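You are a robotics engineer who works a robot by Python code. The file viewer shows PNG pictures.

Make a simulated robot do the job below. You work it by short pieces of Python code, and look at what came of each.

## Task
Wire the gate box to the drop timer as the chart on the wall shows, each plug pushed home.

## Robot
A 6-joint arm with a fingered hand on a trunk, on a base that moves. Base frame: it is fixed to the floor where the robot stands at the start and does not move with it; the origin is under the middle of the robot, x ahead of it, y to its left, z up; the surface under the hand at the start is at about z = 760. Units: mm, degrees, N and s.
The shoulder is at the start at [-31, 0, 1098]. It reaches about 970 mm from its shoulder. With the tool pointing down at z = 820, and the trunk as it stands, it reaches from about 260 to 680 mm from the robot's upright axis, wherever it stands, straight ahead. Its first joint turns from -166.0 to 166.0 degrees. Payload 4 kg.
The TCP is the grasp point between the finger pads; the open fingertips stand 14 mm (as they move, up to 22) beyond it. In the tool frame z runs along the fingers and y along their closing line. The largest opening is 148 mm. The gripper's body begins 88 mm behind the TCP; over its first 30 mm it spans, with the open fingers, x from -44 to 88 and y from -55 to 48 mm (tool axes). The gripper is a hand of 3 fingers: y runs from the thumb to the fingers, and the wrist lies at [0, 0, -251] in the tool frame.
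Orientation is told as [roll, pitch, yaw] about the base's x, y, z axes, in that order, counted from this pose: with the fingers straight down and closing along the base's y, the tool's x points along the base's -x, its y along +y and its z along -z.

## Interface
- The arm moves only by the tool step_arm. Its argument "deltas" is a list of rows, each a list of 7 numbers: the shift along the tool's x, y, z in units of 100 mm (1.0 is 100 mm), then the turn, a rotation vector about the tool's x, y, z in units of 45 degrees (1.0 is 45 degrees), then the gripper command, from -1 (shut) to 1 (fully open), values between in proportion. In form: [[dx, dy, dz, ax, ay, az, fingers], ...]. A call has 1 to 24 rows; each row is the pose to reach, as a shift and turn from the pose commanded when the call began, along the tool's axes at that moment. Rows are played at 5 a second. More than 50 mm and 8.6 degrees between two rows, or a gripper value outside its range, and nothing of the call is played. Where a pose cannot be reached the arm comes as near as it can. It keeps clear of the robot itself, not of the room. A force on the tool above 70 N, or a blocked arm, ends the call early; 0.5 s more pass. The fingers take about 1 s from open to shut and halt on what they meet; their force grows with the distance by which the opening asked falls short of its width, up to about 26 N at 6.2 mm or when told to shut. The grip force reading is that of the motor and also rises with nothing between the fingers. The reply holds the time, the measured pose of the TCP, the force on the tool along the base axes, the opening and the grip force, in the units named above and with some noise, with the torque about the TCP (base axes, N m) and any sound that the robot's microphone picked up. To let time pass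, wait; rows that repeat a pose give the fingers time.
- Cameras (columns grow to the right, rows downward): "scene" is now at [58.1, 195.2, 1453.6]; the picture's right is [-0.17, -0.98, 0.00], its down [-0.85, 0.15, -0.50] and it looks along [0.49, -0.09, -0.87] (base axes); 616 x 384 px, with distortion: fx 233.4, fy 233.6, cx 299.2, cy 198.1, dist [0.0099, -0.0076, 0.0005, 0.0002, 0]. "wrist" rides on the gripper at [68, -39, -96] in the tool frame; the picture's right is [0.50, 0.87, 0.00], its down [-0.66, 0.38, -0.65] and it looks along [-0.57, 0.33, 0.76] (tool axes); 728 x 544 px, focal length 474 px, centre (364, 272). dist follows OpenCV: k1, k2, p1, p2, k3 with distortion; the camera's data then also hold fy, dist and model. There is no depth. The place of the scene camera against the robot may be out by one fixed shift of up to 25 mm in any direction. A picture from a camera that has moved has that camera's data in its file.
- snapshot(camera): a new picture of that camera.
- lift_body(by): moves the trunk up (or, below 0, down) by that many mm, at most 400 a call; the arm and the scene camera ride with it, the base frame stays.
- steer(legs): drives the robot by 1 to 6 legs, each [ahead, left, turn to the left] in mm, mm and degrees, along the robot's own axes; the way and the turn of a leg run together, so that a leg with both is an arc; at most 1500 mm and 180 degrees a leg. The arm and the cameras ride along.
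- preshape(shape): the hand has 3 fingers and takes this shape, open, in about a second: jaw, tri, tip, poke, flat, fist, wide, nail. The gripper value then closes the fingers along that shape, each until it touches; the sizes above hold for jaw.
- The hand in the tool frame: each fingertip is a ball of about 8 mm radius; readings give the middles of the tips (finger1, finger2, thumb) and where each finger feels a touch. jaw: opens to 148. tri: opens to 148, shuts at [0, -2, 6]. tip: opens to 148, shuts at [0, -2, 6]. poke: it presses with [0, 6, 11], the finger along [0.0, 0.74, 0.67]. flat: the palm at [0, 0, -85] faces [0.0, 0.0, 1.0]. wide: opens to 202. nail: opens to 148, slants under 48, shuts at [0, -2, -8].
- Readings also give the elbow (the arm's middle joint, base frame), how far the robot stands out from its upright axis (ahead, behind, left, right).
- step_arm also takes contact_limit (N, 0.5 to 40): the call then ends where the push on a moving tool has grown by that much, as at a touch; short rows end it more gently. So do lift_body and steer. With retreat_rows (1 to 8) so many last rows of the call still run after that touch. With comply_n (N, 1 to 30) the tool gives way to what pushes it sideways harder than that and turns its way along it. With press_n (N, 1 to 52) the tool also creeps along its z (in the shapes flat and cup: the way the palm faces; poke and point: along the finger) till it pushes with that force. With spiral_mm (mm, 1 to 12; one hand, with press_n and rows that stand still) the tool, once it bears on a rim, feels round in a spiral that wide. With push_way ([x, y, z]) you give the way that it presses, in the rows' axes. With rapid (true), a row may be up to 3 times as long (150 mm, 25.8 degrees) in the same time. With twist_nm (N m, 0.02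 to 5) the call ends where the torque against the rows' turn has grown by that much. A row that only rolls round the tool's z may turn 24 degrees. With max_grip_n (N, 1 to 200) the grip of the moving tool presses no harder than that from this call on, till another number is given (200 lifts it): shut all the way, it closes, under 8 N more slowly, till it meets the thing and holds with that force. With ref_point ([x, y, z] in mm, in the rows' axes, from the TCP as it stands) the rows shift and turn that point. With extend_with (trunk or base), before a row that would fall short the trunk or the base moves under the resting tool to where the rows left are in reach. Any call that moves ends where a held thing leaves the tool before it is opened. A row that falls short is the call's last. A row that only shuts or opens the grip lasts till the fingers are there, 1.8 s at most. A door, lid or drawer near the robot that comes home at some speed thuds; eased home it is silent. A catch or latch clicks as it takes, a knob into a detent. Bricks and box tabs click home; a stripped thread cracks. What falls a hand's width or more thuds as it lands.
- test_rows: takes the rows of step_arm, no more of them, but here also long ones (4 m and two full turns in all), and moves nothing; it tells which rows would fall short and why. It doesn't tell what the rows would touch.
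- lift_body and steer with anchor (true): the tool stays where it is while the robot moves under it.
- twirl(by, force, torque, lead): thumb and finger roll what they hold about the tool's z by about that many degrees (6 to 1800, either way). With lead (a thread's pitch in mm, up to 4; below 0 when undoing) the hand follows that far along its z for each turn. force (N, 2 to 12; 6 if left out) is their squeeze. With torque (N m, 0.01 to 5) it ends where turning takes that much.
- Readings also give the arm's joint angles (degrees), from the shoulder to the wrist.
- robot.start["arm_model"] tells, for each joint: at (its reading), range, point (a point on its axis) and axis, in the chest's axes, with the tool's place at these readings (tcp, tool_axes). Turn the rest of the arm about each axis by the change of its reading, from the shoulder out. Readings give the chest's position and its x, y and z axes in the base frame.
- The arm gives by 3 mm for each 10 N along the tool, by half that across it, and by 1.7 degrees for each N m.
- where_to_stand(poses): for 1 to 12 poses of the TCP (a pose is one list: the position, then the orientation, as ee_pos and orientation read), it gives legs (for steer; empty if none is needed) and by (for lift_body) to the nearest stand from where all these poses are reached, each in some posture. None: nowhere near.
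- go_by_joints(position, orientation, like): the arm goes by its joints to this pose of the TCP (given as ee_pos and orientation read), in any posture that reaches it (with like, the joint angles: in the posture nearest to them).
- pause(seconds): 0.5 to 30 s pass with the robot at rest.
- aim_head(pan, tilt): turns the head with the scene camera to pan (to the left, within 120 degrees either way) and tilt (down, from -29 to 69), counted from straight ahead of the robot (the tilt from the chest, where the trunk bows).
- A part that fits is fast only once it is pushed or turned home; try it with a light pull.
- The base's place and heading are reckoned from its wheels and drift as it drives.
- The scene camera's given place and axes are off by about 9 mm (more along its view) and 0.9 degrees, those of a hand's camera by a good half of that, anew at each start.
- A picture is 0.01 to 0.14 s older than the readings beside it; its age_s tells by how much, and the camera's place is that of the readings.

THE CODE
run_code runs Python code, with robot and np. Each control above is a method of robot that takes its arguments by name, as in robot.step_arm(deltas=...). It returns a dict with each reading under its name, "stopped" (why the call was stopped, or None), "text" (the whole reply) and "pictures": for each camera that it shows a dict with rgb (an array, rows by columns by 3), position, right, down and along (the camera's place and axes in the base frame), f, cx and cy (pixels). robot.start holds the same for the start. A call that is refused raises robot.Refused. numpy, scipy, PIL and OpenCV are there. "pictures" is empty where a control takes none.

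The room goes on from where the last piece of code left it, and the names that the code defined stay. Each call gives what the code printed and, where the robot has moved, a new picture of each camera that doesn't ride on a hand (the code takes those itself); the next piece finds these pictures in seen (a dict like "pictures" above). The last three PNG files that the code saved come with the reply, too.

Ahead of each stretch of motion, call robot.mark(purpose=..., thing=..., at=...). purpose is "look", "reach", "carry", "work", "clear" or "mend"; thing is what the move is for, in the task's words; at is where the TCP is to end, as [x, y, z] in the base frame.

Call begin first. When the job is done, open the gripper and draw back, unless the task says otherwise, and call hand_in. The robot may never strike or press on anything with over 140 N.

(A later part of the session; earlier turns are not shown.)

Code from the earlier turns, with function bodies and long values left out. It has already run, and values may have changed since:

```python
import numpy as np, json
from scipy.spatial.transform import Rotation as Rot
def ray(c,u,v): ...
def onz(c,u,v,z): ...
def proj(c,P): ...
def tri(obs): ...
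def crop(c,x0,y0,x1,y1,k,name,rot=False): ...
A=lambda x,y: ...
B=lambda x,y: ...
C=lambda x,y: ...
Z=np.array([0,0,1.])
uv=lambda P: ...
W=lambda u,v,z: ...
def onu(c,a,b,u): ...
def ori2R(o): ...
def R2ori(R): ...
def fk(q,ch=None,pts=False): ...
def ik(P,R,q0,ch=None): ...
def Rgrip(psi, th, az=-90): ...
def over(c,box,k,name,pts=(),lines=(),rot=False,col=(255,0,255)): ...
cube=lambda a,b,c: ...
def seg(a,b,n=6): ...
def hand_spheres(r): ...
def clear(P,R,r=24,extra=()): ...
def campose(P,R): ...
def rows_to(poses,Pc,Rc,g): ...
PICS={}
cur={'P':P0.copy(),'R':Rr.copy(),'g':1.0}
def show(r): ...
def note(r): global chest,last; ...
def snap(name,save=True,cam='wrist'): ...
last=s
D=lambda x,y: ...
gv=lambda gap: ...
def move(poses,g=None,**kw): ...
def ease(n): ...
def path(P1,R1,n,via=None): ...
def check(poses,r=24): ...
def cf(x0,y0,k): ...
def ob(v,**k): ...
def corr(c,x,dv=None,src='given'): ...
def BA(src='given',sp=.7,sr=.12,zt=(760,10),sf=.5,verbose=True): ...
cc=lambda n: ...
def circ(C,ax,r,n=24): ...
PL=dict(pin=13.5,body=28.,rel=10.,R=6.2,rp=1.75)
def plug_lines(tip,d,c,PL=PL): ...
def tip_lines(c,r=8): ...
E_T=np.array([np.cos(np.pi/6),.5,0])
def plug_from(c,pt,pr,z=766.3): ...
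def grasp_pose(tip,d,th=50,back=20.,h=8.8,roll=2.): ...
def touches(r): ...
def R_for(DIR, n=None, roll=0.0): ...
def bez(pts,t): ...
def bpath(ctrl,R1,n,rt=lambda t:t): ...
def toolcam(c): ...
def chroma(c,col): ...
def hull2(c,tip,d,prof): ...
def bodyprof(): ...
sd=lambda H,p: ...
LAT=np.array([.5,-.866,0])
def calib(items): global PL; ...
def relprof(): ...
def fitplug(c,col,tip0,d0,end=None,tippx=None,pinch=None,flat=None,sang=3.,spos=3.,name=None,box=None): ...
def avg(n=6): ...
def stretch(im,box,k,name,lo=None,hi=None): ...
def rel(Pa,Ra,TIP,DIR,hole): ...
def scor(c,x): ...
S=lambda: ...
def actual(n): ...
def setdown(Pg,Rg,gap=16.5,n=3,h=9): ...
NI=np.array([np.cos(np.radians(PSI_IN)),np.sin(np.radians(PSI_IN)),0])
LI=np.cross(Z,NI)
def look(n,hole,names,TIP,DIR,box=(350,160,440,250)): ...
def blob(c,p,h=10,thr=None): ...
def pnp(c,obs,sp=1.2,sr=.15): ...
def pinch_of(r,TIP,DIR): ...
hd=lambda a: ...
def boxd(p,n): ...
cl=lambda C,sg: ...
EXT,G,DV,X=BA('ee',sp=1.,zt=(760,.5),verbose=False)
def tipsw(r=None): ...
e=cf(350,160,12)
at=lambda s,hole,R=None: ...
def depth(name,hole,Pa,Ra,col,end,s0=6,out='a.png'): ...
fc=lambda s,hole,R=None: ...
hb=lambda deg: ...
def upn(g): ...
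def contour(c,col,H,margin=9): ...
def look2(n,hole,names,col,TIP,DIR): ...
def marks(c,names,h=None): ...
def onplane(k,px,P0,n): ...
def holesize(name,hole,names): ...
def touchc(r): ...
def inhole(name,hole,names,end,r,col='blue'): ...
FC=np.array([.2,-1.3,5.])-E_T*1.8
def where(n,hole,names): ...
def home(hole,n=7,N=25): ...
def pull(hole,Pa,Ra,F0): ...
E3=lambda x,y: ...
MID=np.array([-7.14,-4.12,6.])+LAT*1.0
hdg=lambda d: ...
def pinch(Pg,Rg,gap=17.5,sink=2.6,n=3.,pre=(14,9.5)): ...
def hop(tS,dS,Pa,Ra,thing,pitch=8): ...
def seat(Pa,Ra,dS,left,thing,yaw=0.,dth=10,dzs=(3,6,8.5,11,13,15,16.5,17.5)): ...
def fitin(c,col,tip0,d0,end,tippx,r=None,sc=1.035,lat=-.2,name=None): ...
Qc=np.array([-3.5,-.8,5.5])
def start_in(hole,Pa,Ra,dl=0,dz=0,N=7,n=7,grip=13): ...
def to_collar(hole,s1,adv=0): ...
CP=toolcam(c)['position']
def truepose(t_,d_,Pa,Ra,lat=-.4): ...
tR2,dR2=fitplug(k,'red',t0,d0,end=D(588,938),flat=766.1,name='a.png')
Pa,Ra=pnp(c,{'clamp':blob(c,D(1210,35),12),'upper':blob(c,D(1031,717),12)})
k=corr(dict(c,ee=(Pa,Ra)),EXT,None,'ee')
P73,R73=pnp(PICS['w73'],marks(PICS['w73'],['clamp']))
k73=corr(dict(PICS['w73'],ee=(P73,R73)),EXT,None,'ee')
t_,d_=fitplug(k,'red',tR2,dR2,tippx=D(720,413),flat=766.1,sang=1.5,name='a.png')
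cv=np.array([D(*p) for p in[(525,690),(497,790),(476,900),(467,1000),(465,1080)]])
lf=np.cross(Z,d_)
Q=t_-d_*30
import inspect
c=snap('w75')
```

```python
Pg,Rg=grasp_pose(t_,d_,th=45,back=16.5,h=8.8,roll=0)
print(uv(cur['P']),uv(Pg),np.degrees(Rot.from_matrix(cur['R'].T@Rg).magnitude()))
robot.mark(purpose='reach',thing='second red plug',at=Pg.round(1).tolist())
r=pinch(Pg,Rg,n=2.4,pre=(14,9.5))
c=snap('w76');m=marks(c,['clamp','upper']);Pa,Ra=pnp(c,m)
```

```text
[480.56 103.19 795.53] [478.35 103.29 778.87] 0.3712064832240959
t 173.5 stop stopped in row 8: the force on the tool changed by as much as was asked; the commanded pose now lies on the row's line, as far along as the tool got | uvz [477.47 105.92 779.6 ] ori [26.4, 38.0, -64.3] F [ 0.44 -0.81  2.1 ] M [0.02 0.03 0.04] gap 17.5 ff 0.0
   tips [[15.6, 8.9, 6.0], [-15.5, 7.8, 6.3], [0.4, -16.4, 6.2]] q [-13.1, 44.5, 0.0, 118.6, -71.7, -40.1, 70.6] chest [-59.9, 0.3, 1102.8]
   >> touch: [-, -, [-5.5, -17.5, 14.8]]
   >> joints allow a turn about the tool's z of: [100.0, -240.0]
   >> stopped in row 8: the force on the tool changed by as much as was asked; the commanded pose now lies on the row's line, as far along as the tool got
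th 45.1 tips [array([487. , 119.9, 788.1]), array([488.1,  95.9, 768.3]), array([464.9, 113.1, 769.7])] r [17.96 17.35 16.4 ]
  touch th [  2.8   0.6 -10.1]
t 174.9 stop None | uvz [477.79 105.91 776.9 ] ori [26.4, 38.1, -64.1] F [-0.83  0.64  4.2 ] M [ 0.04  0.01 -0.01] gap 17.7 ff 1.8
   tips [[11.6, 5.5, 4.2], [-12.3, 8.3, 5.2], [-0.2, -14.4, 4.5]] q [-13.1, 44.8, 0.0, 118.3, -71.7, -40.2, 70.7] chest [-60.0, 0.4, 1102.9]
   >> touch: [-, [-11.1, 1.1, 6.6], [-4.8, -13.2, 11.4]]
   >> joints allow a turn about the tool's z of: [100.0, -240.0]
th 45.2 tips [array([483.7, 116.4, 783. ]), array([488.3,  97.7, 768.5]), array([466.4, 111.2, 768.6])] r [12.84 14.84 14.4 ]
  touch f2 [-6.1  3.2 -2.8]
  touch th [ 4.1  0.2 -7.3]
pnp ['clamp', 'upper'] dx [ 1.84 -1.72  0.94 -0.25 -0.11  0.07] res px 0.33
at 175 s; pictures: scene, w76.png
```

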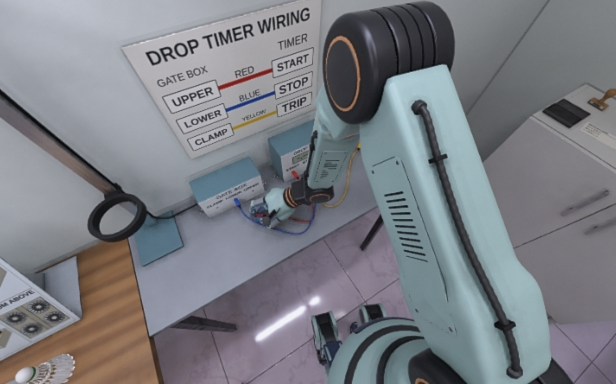

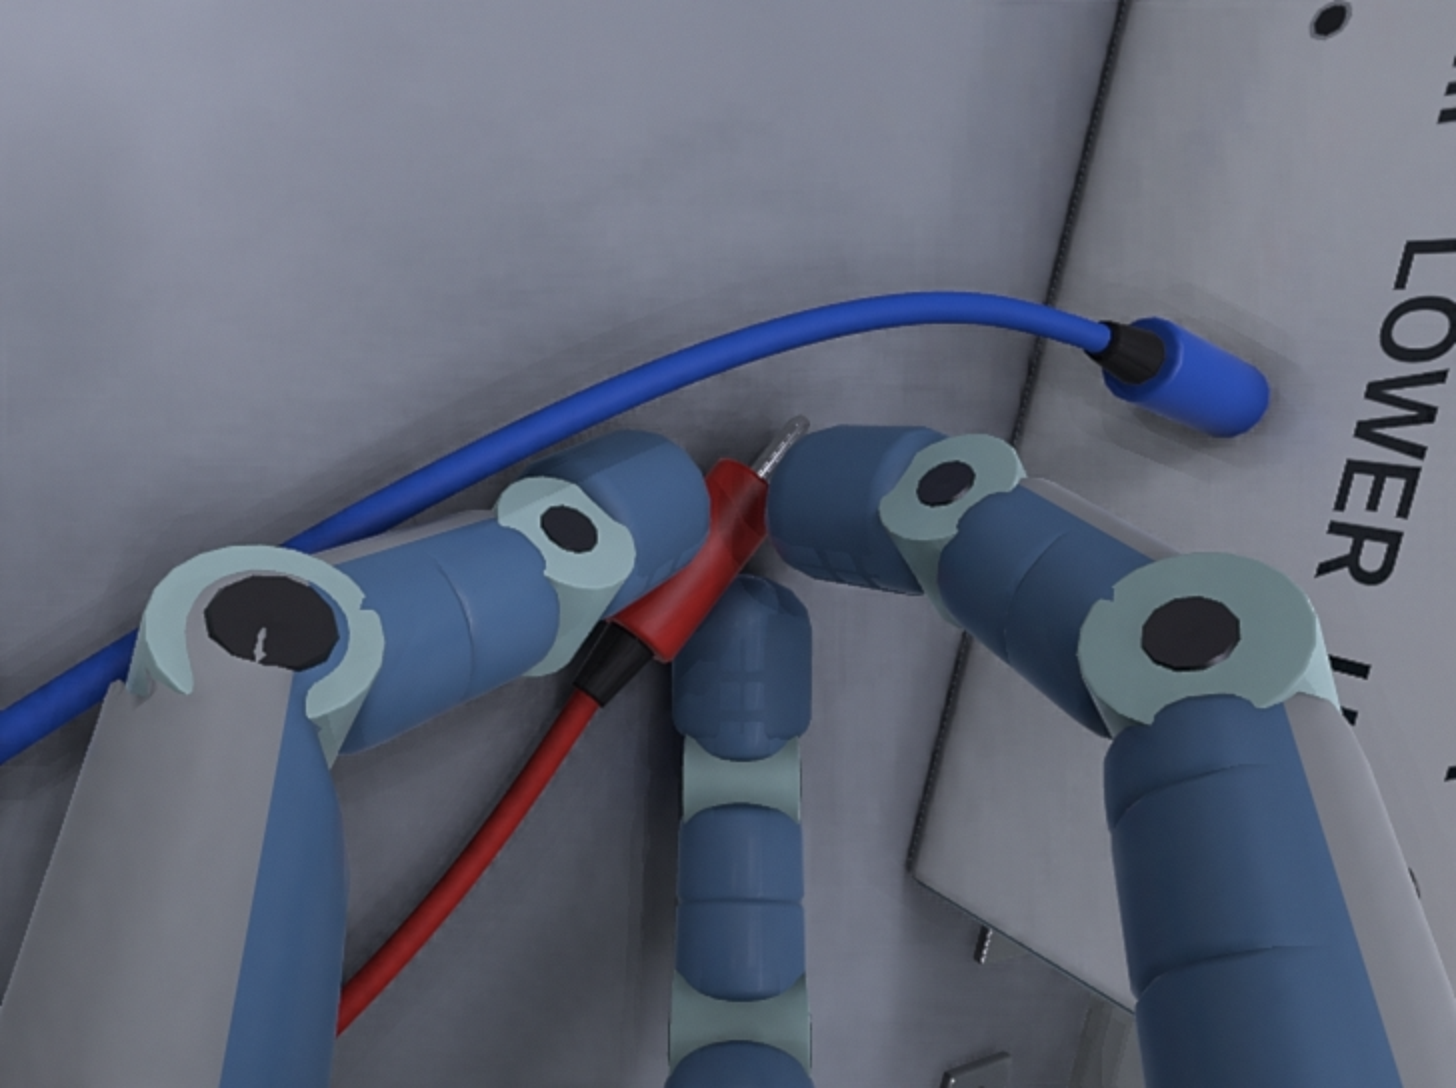

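```python
k=corr(dict(c,ee=(Pa,Ra)),EXT,None,'ee')
t0,d0=plug_from(k,D(804,418),D(587,696))
t_,d_=fitplug(k,'red',t0,d0,end=np.array(D(587,696)),tippx=np.array(D(803,420)),flat=766.1,name='a.png')
print(uv(t_),hdg(d_))
TIP,DIR,Qt,p_=truepose(t_,d_,Pa,Ra)
print('Q world',uv(Pa+Ra@Qt),'tip',uv(Pa+Ra@TIP))
```

```text
plug [492.1  127.66 766.3 ] heading 80.0 len 50.1
fit n 154 rms 0.45 mean 0.05 dx [ 0.21 -0.05 -0.2  -0.18  0.02]
[492.44 127.99 766.1 ] 80.2
scale 1.024 TIP [ 9.58  4.7  30.73] Q [-10.12  -4.62   9.04] lat -0.58 p 30.7
Q world [478.92 101.87 763.62] tip [494.69 128.27 763.61]
at 175 s; pictures: a.png
```

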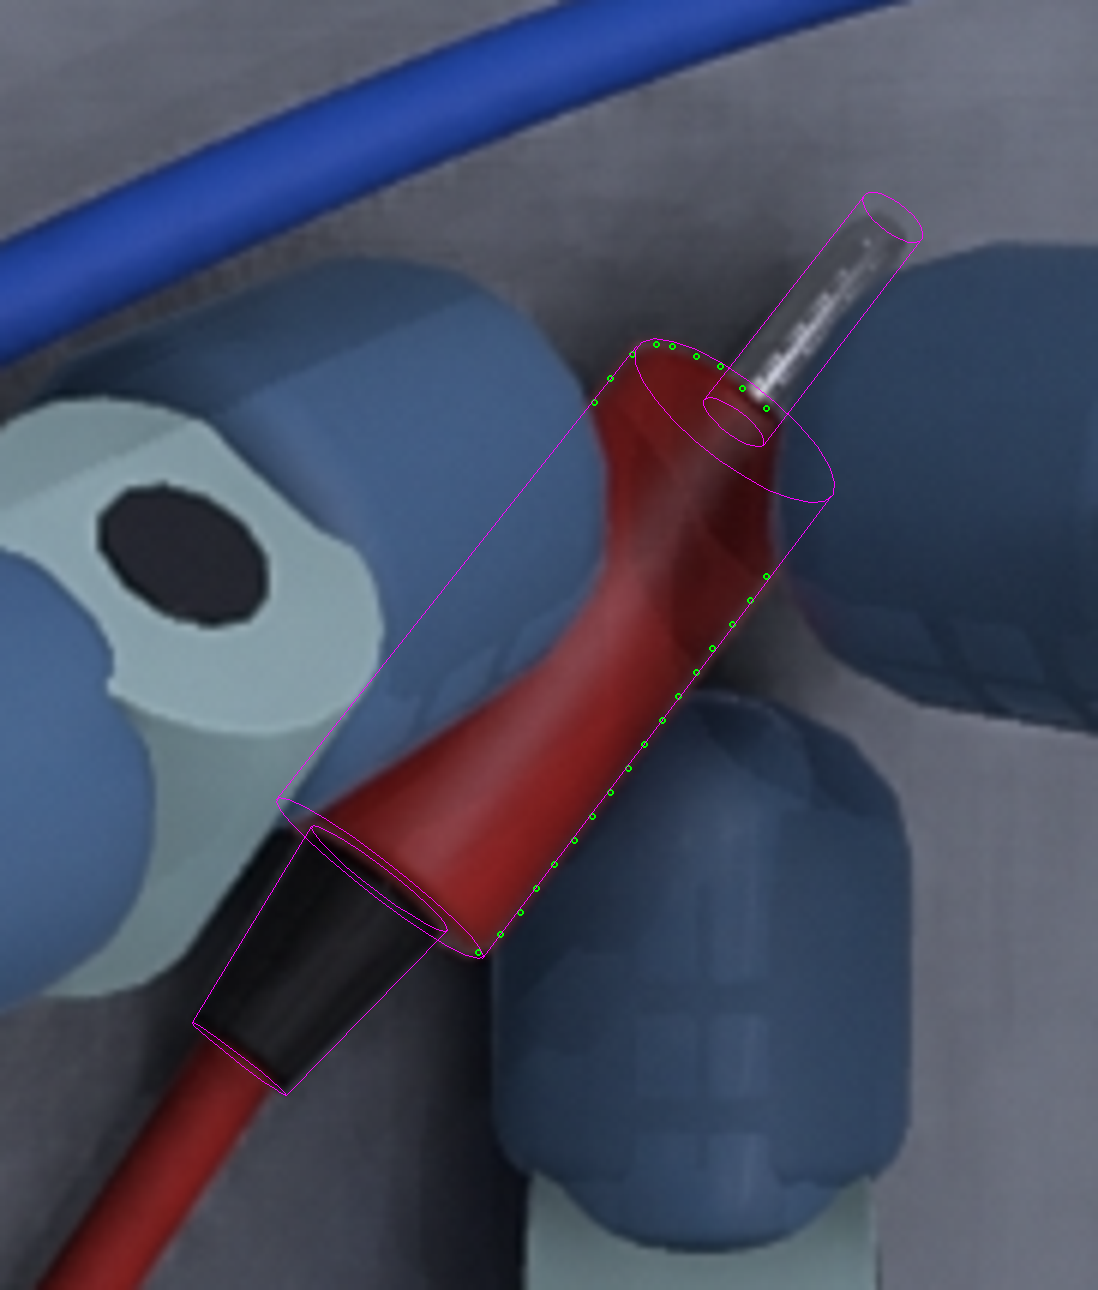

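```python
def plan_rest(hole,head,Pa,Ra,s=32,up=15.5,pitch=15,dth=8,left=0,dzs=(3,6,8.5,11,13,14.5,15.5)):
    n=hd(head)*np.cos(np.radians(pitch))+Z*np.sin(np.radians(pitch));R1=R_for(DIR,n)
    QF=X[hole]-NI*s+LI*left+Z*up;P1=QF-R1@Qt;lf=np.cross(Z,hd(head));ps2=[]
    for i,dz in enumerate(dzs):
        R=Rot.from_rotvec(-lf*np.radians(dth*min(1,max(i-1,0)/4))).as_matrix()@R1
        ps2.append((QF-Z*dz-R@Qt,R))
    return P1,R1,ps2
cur.update(P=Pa-Z*.6,R=Ra);Pc=cur['P'].copy()
P1,R1,ps2=plan_rest('lower',22,Pa,Ra,s=31.5)
ps=bpath([Pc+Z*42,P1+Z*10+(Pc-P1)*np.array([.55,.55,0]),P1],R1,8,rt=lambda t:(t-.12)/.88)
check(ps+ps2,14)
for P,R in ps+ps2:
    print('Q',uv(P+R@Qt).round(1),'tip',uv(P+R@TIP).round(1),'th',uv(P+R@np.array(last['fingertips'][2])).round(1),'f2',uv(P+R@np.array(last['fingertips'][1])).round(1))
```

```text
clear {'gate': 14, 'timer': 79, 'wall': 104, 'ring': 135, 'post': 237, 'table': 9} step [13.1  7.1] q min [-31.77  39.67   0.   118.74 -73.17 -76.39  51.79] max [-12.98  52.8    0.   130.74  -3.31 -39.67  72.16]
Q [479.3 102.3 773.3] tip [495.1 128.7 773.3] th [467.9 109.3 779.1] f2 [489.8  95.8 779.2]
Q [481.2 104.4 785.5] tip [498.6 129.7 786.1] th [470.1 112.  791.1] f2 [491.1  97.2 791.5]
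Q [485.4 108.7 797.3] tip [505.2 132.1 799.2] th [474.9 117.4 802.8] f2 [494.2 100.5 803.6]
Q [491.7 115.5 806.7] tip [514.  136.4 810. ] th [482.  125.2 811.9] f2 [499.2 106.1 813.2]
Q [499.6 123.9 812.4] tip [523.9 142.  817.2] th [490.9 134.6 817.5] f2 [505.7 113.6 818.9]
Q [507.9 132.8 814.4] tip [533.8 148.1 820.5] th [500.2 144.2 819.3] f2 [512.7 121.8 820.9]
Q [515.5 140.8 813.6] tip [542.4 153.8 820.8] th [508.6 152.8 818.5] f2 [519.  129.3 820.1]
Q [521.3 147.  811.7] tip [548.8 158.1 819.6] th [515.1 159.3 816.6] f2 [523.9 135.2 818. ]
Q [521.3 147.  808.7] tip [548.8 158.1 816.6] th [515.1 159.3 813.6] f2 [523.9 135.2 815. ]
Q [521.3 147.  805.7] tip [548.8 158.1 813.6] th [515.1 159.3 810.6] f2 [523.9 135.2 812. ]
Q [521.3 147.  803.2] tip [548.5 158.  812.2] th [514.9 159.3 808. ] f2 [523.7 135.2 809.5]
Q [521.3 147.  800.7] tip [548.2 157.9 810.7] th [514.8 159.2 805.5] f2 [523.5 135.1 806.9]
Q [521.3 147.  798.7] tip [547.9 157.7 809.7] th [514.6 159.2 803.4] f2 [523.3 135.  804.8]
Q [521.3 147.  797.2] tip [547.5 157.6 809.2] th [514.5 159.1 801.9] f2 [523.1 134.9 803.2]
Q [521.3 147.  796.2] tip [547.5 157.6 808.2] th [514.5 159.1 800.9] f2 [523.1 134.9 802.2]
at 175 s; pictures: none, as the robot has not moved
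```

```python
robot.mark(purpose='carry',thing='second red plug, onto the blue plug as a rest',at=P1.round(1).tolist())
r=move(ps)
if r['stopped'] is None and r['touch'][1] is not None:
    robot.mark(purpose='work',thing='seat the red plug deeper in the fingers',at=ps2[-1][0].round(1).tolist())
    r=move(ps2,contact_limit=9)
tipsw()
c=snap('w77');m=marks(c,['clamp','upper']);Pa,Ra=pnp(c,m)
```

```text
t 177.0 stop None | uvz [519.3  148.46 824.4 ] ori [42.7, 47.0, -90.7] F [ 0.32 -0.01  0.5 ] M [-0.02 -0.02  0.01] gap 15.4 ff 2.5
   tips [[10.2, 5.6, 4.1], [-11.6, 7.0, 5.0], [0.7, -13.5, 5.6]] q [-31.9, 44.9, 0.0, 129.3, -3.4, -61.2, 52.1] chest [-59.8, 0.3, 1102.9]
   >> touch: [-, [-9.2, 0.1, 6.0], [-3.8, -9.1, 6.9]]
   >> joints allow a turn about the tool's z of: [120.0, -220.0]
t 178.8 stop None | uvz [515.68 149.64 809.4 ] ori [52.7, 51.7, -83.5] F [-1.42 -2.03  3.5 ] M [-0.04 -0.01 -0.05] gap 12.3 ff 2.9
   tips [[13.0, 8.4, 6.6], [-11.7, 7.9, 6.3], [-0.3, -12.8, 4.9]] q [-31.1, 52.7, 0.0, 128.3, -4.6, -76.0, 52.4] chest [-60.1, -0.0, 1102.8]
   >> touch: [[7.6, 4.8, 8.4], [-11.2, 1.9, 9.9], [0.8, -5.3, 5.9]]
   >> joints allow a turn about the tool's z of: [120.0, -220.0]
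th 67.9 tips [array([527.2, 152.8, 821.3]), array([522.9, 138.3, 801.7]), array([514.5, 160.4, 801. ])] r [15.48 14.12 12.8 ]
  touch f1 [-0.8 -0.  -6.7]
  touch f2 [ 0.7  5.8 -3.9]
  touch th [ 4.3 -4.7  4.2]
pnp ['clamp', 'upper'] dx [ 0.86 -2.05 -0.02  0.05  0.02 -0.06] res px 0.09
at 179 s; pictures: scene, w77.png
```

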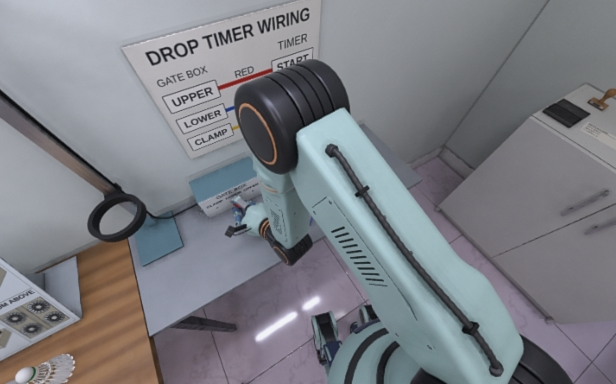

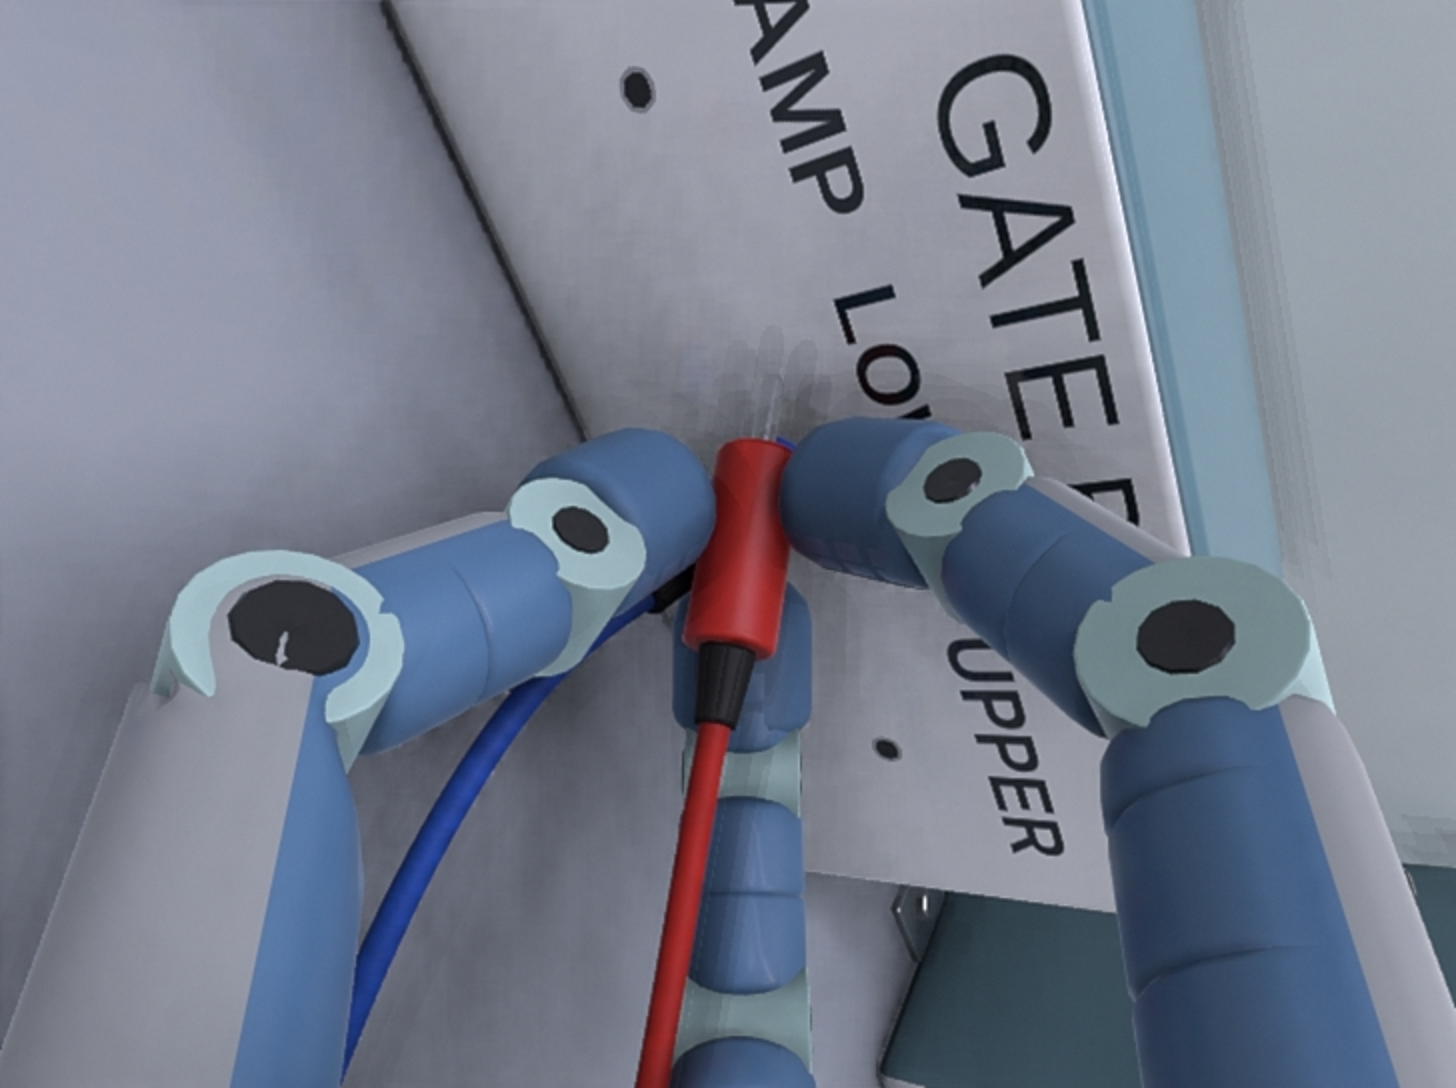

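```python
im=avg(6);c['rgb']=np.clip(im,0,255).astype(np.uint8)
stretch(im,(350,160,440,250),12,'a.png',30,170)
kt=toolcam(c)
T1,D1=fitplug(kt,'red',np.array([5.5,3.5,34.5]),np.array([.28,.19,.94]),end=np.array(D(716,722)),tippx=np.array(D(773,378)),sang=8,spos=6,name='b.png');D1/=np.linalg.norm(D1)
for s in(1,1.015,1.03):
    T=CP+(T1-CP)*s
    print(s,'TIP',T,'DIR',D1,'world tip',uv(Pa+Ra@T),'dir',uv(Ra@D1))
    for i,f in enumerate(np.array(last['fingertips'])):
        q=T-D1*((T-f)@D1);print('   ',['f1','f2','th'][i],'dist',np.linalg.norm(q-f).round(1),'along',((T-f)@D1).round(1),'dirn',uv(Ra@(q-f)).round(1))
```

```text
fit n 213 rms 0.7 mean 0.08 dx [ 2.61  1.9  -3.25 15.54 11.64]
1 TIP [13.69 -3.34 29.57] DIR [ 0.45 -0.08  0.89] world tip [542.75 165.85 807.39] dir [ 0.83  0.56 -0.02]
    f1 dist 14.0 along 21.7 dirn [ -2.4   3.1 -13.5]
    f2 dist 14.8 along 33.1 dirn [-7.5 11.1  6.2]
    th dist 11.8 along 27.5 dirn [ 5.5 -7.8  6.9]
1.015 TIP [12.82 -2.74 31.35] DIR [ 0.45 -0.08  0.89] world tip [544.45 165.34 806.33] dir [ 0.83  0.56 -0.02]
    f1 dist 14.7 along 22.8 dirn [ -1.6   1.9 -14.5]
    f2 dist 13.1 along 34.2 dirn [-6.7 10.   5.2]
    th dist 12.4 along 28.6 dirn [ 6.3 -9.   5.8]
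1.03 TIP [11.95 -2.14 33.12] DIR [ 0.45 -0.08  0.89] world tip [546.15 164.83 805.28] dir [ 0.83  0.56 -0.02]
    f1 dist 15.6 along 23.9 dirn [ -0.9   0.8 -15.6]
    f2 dist 11.4 along 35.3 dirn [-5.9  8.8  4.2]
    th dist 13.2 along 29.7 dirn [  7.  -10.1   4.8]
at 179 s; pictures: a.png, b.png
```

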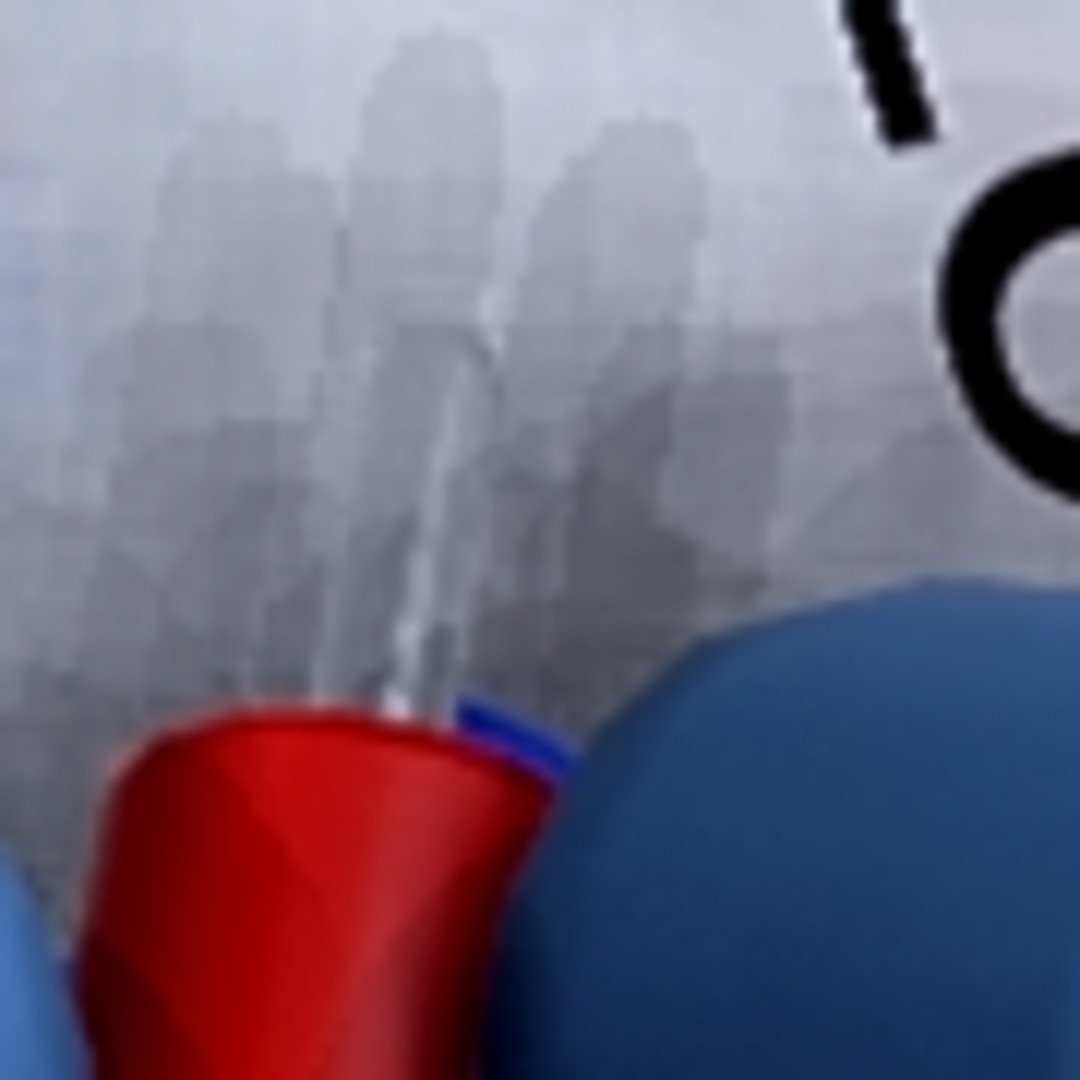

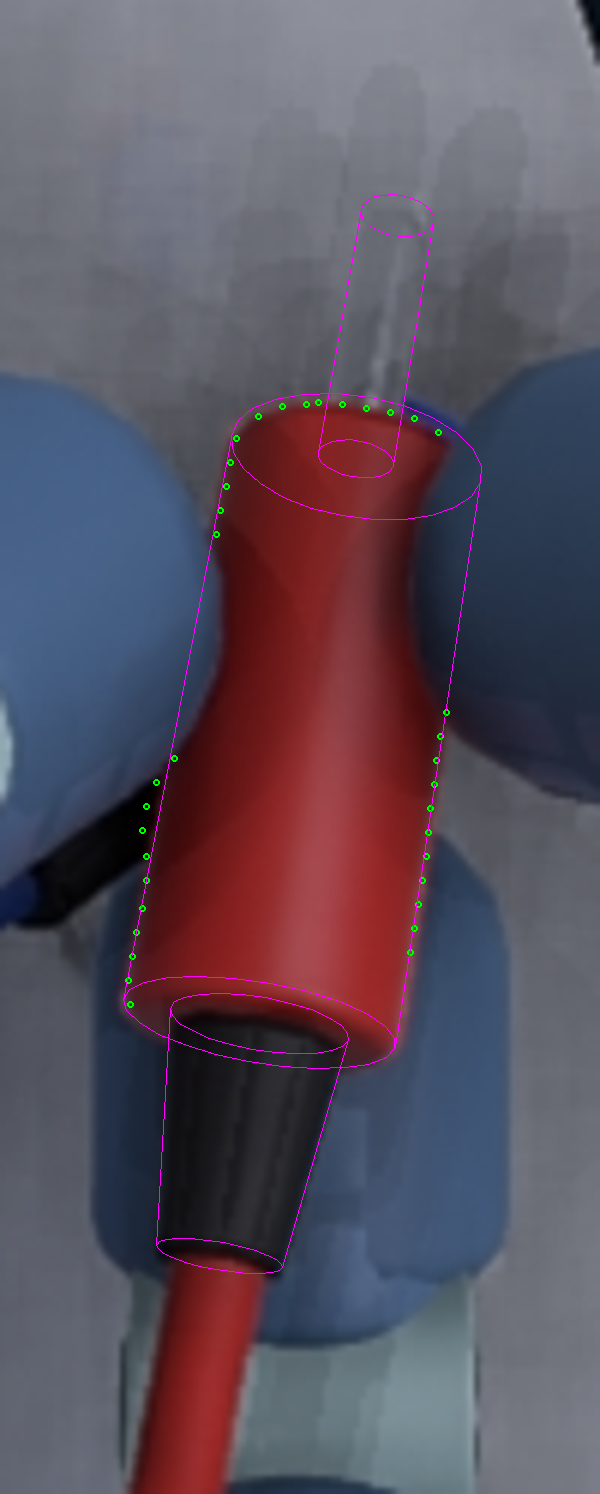

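```python
cur.update(P=Pa-Z*.5,R=Ra);Pc=cur['P'].copy()
R1=Rgrip(22.95-4,72,30);P1=X['upper']-NI*46-R1@Qc+Z
ps=bpath([Pc+Z*30-NI*4,P1+Z*30+LI*18,P1+Z*8,P1],R1,11,rt=lambda t:(t-.15)/.75)
check(ps,14)
for P,R in ps: print('th',uv(P+R@np.array(last['fingertips'][2])).round(1),'tip',uv(P+R@T).round(1))
for p,rad in hand_spheres(14): print(uv(P1+R1@p).round(0),rad)
```

```text
clear {'gate': 19, 'timer': 100, 'wall': 109, 'ring': 148, 'post': 239, 'table': 22} step [10.9  3. ] q min [-34.21  50.32   0.   129.23  -4.86 -87.43  52.28] max [-30.68  57.52   0.   132.33  15.75 -75.93  59.08]
th [513.5 157.4 806.8] tip [545.1 164.  811.1]
th [511.9 154.3 813. ] tip [543.5 160.9 817.2]
th [510.3 148.3 817.5] tip [542.1 153.8 822. ]
th [508.6 139.8 819.4] tip [540.6 143.8 824.2]
th [507.1 129.7 818.4] tip [539.1 132.  823.5]
th [505.9 119.6 814.8] tip [538.  120.3 820.3]
th [505.3 111.1 809.8] tip [537.3 110.2 815.6]
th [505.2 104.9 804.5] tip [537.1 102.5 810.6]
th [505.4 101.2 799.9] tip [537.1  97.5 806.2]
th [505.5  99.5 796.5] tip [537.2  95.3 802.9]
th [505.5  99.1 794.3] tip [537.2  94.9 800.7]
[510.  88. 815.] 11
[500.  88. 828.] 11
[490.  89. 842.] 11
[480.  89. 855.] 11
[480.  89. 855.] 11
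[464.  90. 858.] 11
[449.  90. 860.] 11
[433.  91. 863.] 11
[503.  76. 795.] 11
[488.  68. 794.] 11
[473.  60. 794.] 11
[458.  52. 793.] 11
[458.  52. 793.] 11
[444.  55. 799.] 11
[430.  58. 805.] 11
[415.  60. 811.] 11
[504. 100. 795.] 11
[489. 109. 794.] 11
[475. 118. 794.] 11
[461. 127. 793.] 11
[461. 127. 793.] 11
[446. 126. 799.] 11
[432. 124. 805.] 11
[417. 123. 811.] 11
[396.  92. 837.] 52
[419. 161. 873.] 19
[350.  94. 852.] 40
[308.  95. 866.] 50
[264.  97. 880.] 62
at 179 s; pictures: none, as the robot has not moved
```

```python
robot.mark(purpose='carry',thing='second red plug, to the UPPER socket',at=P1.round(1).tolist())
r=move(ps+[ps[-1]],g=[gv(10)]+[-1]*11,max_grip_n=10);tipsw()
c=snap('w78');im=avg(8);stretch(im,(350,160,440,250),12,'a.png',30,170)
m=marks(c,['clamp','upper']);Pa,Ra=pnp(c,m)
```

```text
t 181.3 stop None | uvz [503.54  89.28 801.2 ] ori [56.8, 55.8, -99.1] F [-0.54 -0.01 -0.3 ] M [-0.01  0.   -0.02] gap 12.2 ff 7.6
   tips [[10.6, 6.6, 5.5], [-9.3, 6.1, 4.7], [-0.1, -12.0, 4.3]] q [-33.9, 57.6, 0.0, 129.6, 15.0, -87.4, 59.4] chest [-59.8, 0.5, 1102.9]
   >> touch: [[5.4, 2.6, 7.0], [-4.6, 3.3, 2.9], [-0.3, -7.5, 4.8]]
   >> joints allow a turn about the tool's z of: [110.0, -230.0]
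th 72.1 tips [array([512.6,  88.5, 811.4]), array([506.2,  79.3, 794.9]), array([506.1,  99.6, 794.1])] r [12.49 11.12 12.  ]
  touch f1 [-0.5  0.9 -6.6]
  touch f2 [-0.7  4.8  3.1]
  touch th [ 1.  -4.   1.8]
pnp ['upper'] dx [-0.56 -0.38 -0.95 -0.    0.01 -0.  ] res px 0.03
at 181 s; pictures: scene, w78.png, a.png
```

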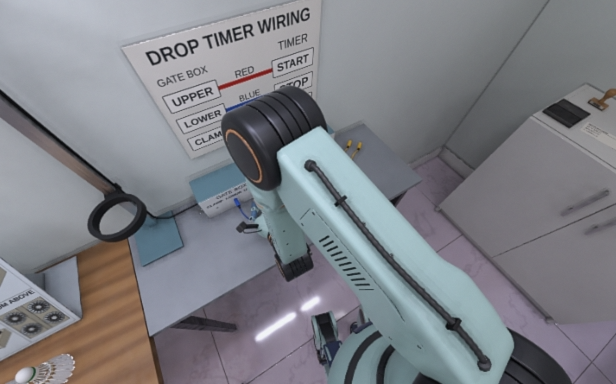

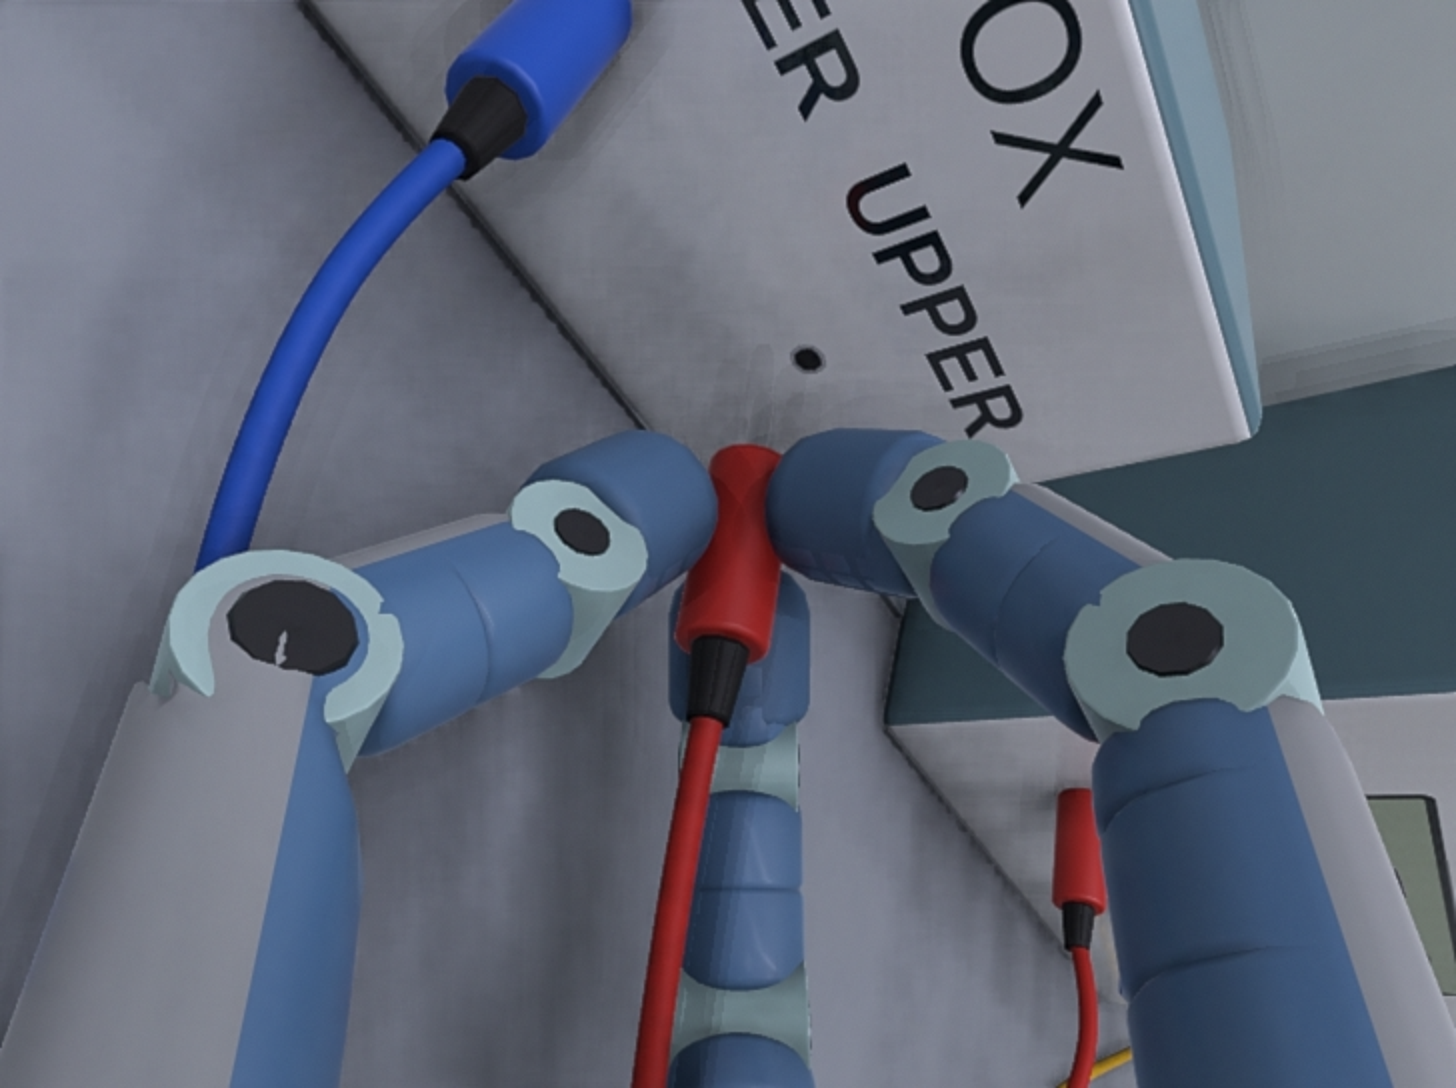

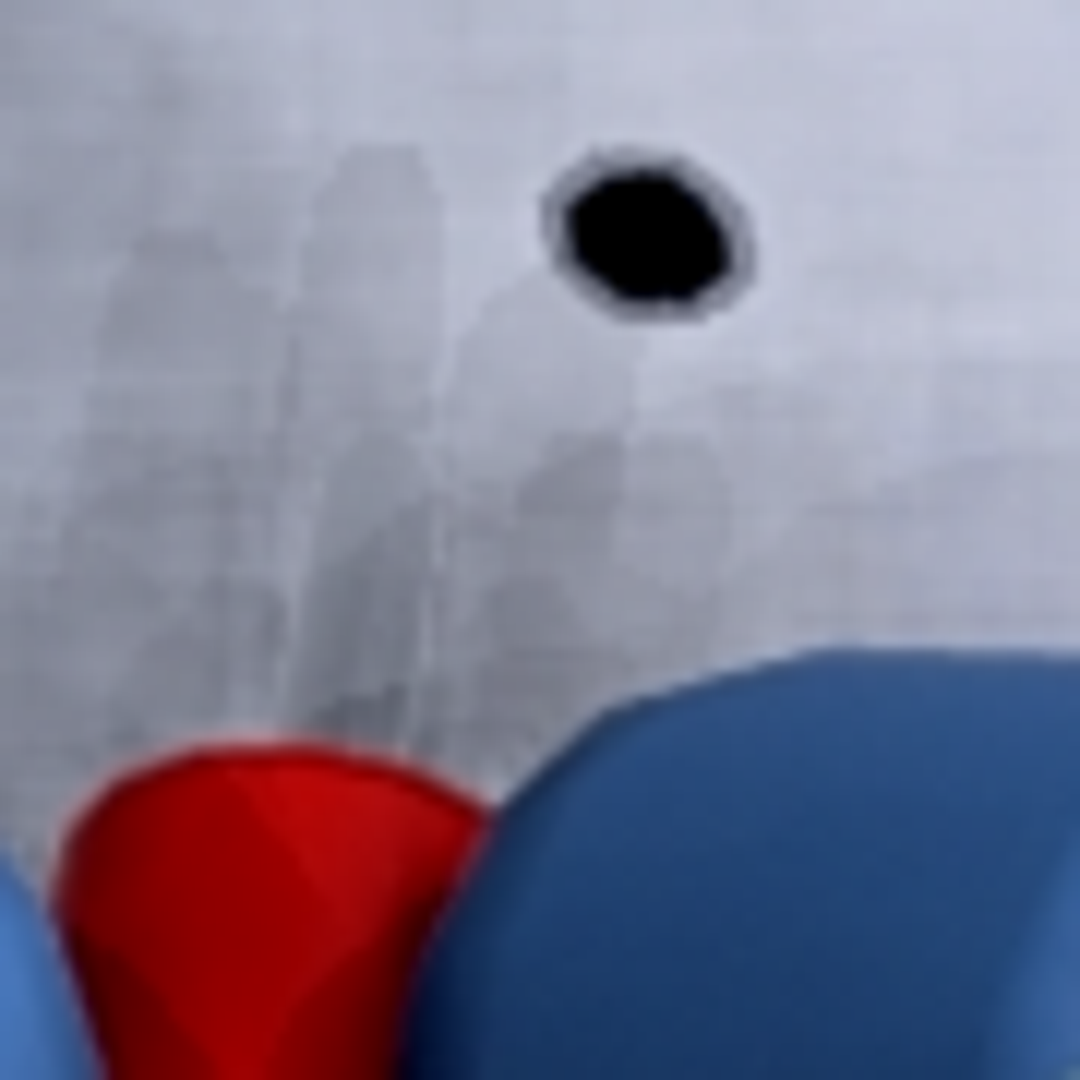

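```python
c['rgb']=np.clip(im,0,255).astype(np.uint8)
print(e(383,452),D(709,716))
TIP,DIR=fitin(c,'red',np.array([10,-1,33.]),np.array([.42,-.03,.9]),np.array(D(709,716)),np.array(e(383,452)),sc=1.03,lat=-.44,name='b.png')
cur.update(P=Pa,R=Ra);Ri=R_for(DIR,upn(0));P1=at(-2.5,'upper')
print('tip now',uv(Pa+Ra@TIP),'dir',uv(Ra@DIR),'turn',np.degrees(Rot.from_matrix(Ra.T@Ri).magnitude()),'th',np.degrees(np.arccos(-Ri[2,2])))
check(path(P1,Ri,4),12);check([(at(14,'upper'),Ri)],12)
```

```text
(381.4583333333333, 197.20833333333334) (354.25, 357.75)
fit n 203 rms 0.41 mean 0.06 dx [ 2.42 -1.57 -3.65  2.68 -3.72]
scale 1.022 LAT -0.86 E -1.62 pinch 29.4 TIP [ 8.78 -1.75 33.14] DIR [ 0.35 -0.03  0.94] tc [ 0.34 -0.74  4.9 ]
tip now [536.65  93.99 796.48] dir [ 0.99  0.17 -0.02] turn 10.738502305806387 th 73.76090510385724
clear {'gate': 19, 'timer': 96, 'wall': 109, 'ring': 162, 'post': 246, 'table': 16} step [3.9 3.2] q min [-40.25  58.11   0.   123.98  18.67 -87.27  56.88] max [-35.33  59.28   0.   128.68  32.09 -85.31  59.12]
clear {'gate': 3, 'timer': 91, 'wall': 93, 'ring': 160, 'post': 237, 'table': 16} step [29.6 10.7] q min [-39.44  59.09   0.   121.53  31.42 -83.08  55.45] max [-39.44  59.09   0.   121.53  31.42 -83.08  55.45]
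at 181 s; pictures: b.png
```

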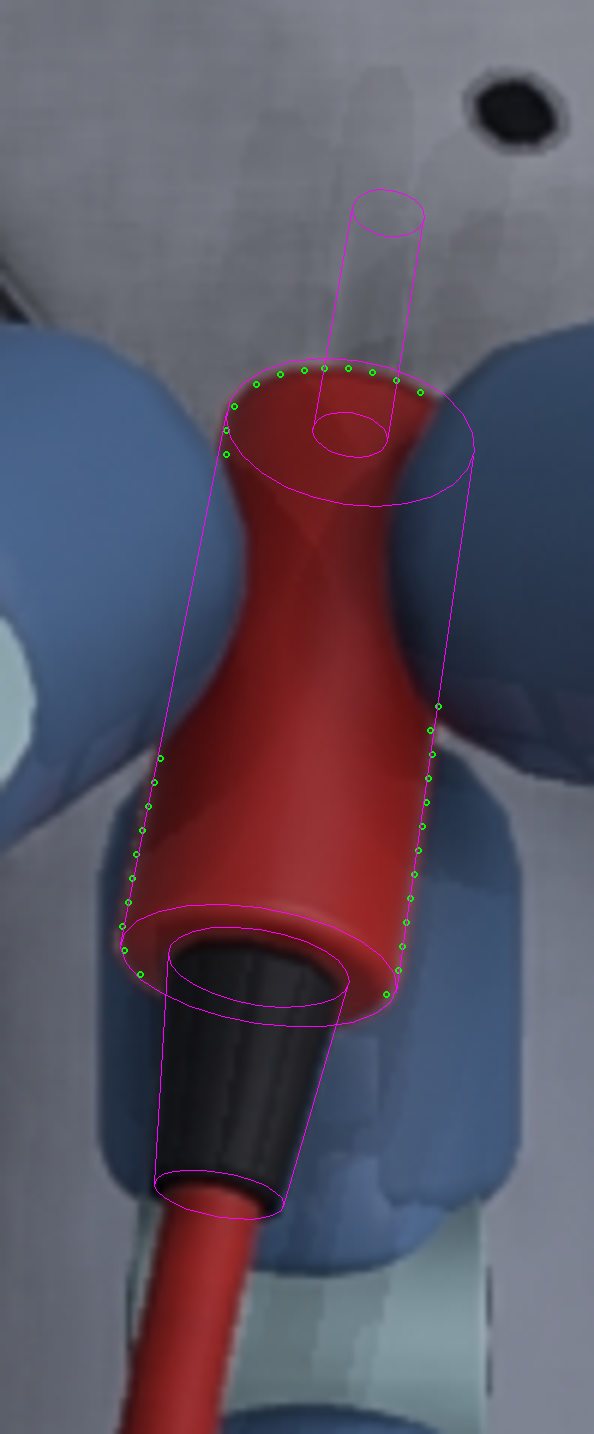

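```python
robot.mark(purpose='carry',thing='second red plug, pin to the UPPER socket',at=P1.round(1).tolist())
r=move(path(P1,Ri,5),max_grip_n=10);tipsw()
Pa,Ra=look2('w79','upper',['upper'],'red',TIP,DIR)
```

```text
t 182.6 stop None | uvz [517.19  88.86 801.6 ] ori [62.2, 52.8, -104.4] F [0.05 0.41 0.2 ] M [0.   0.03 0.02] gap 12.2 ff 6.9
   tips [[10.6, 6.6, 5.5], [-9.3, 6.1, 4.7], [-0.1, -12.0, 4.3]] q [-40.2, 58.9, 0.0, 124.1, 31.9, -84.9, 56.5] chest [-59.9, 0.5, 1102.8]
   >> touch: [[5.1, 3.0, 6.8], [-4.8, 3.7, 3.0], [-0.3, -6.8, 5.1]]
   >> joints allow a turn about the tool's z of: [110.0, -220.0]
th 73.6 tips [array([525.9,  87.4, 812. ]), array([518.2,  78.1, 796.1]), array([521.5,  98. , 793.9])] r [12.49 11.12 12.  ]
  touch f1 [-0.6  0.1 -6.7]
  touch f2 [0.1 4.6 2.8]
  touch th [ 0.5 -4.7  2.4]
pnp ['upper'] dx [-0.89 -0.32 -1.44 -0.    0.01 -0.  ] res px 0.05
tip-hole (along,left,up) [-2.27  0.67  0.67] yaw 0.2 pitch -0.2
at 183 s; pictures: scene, a.png, c.png
```

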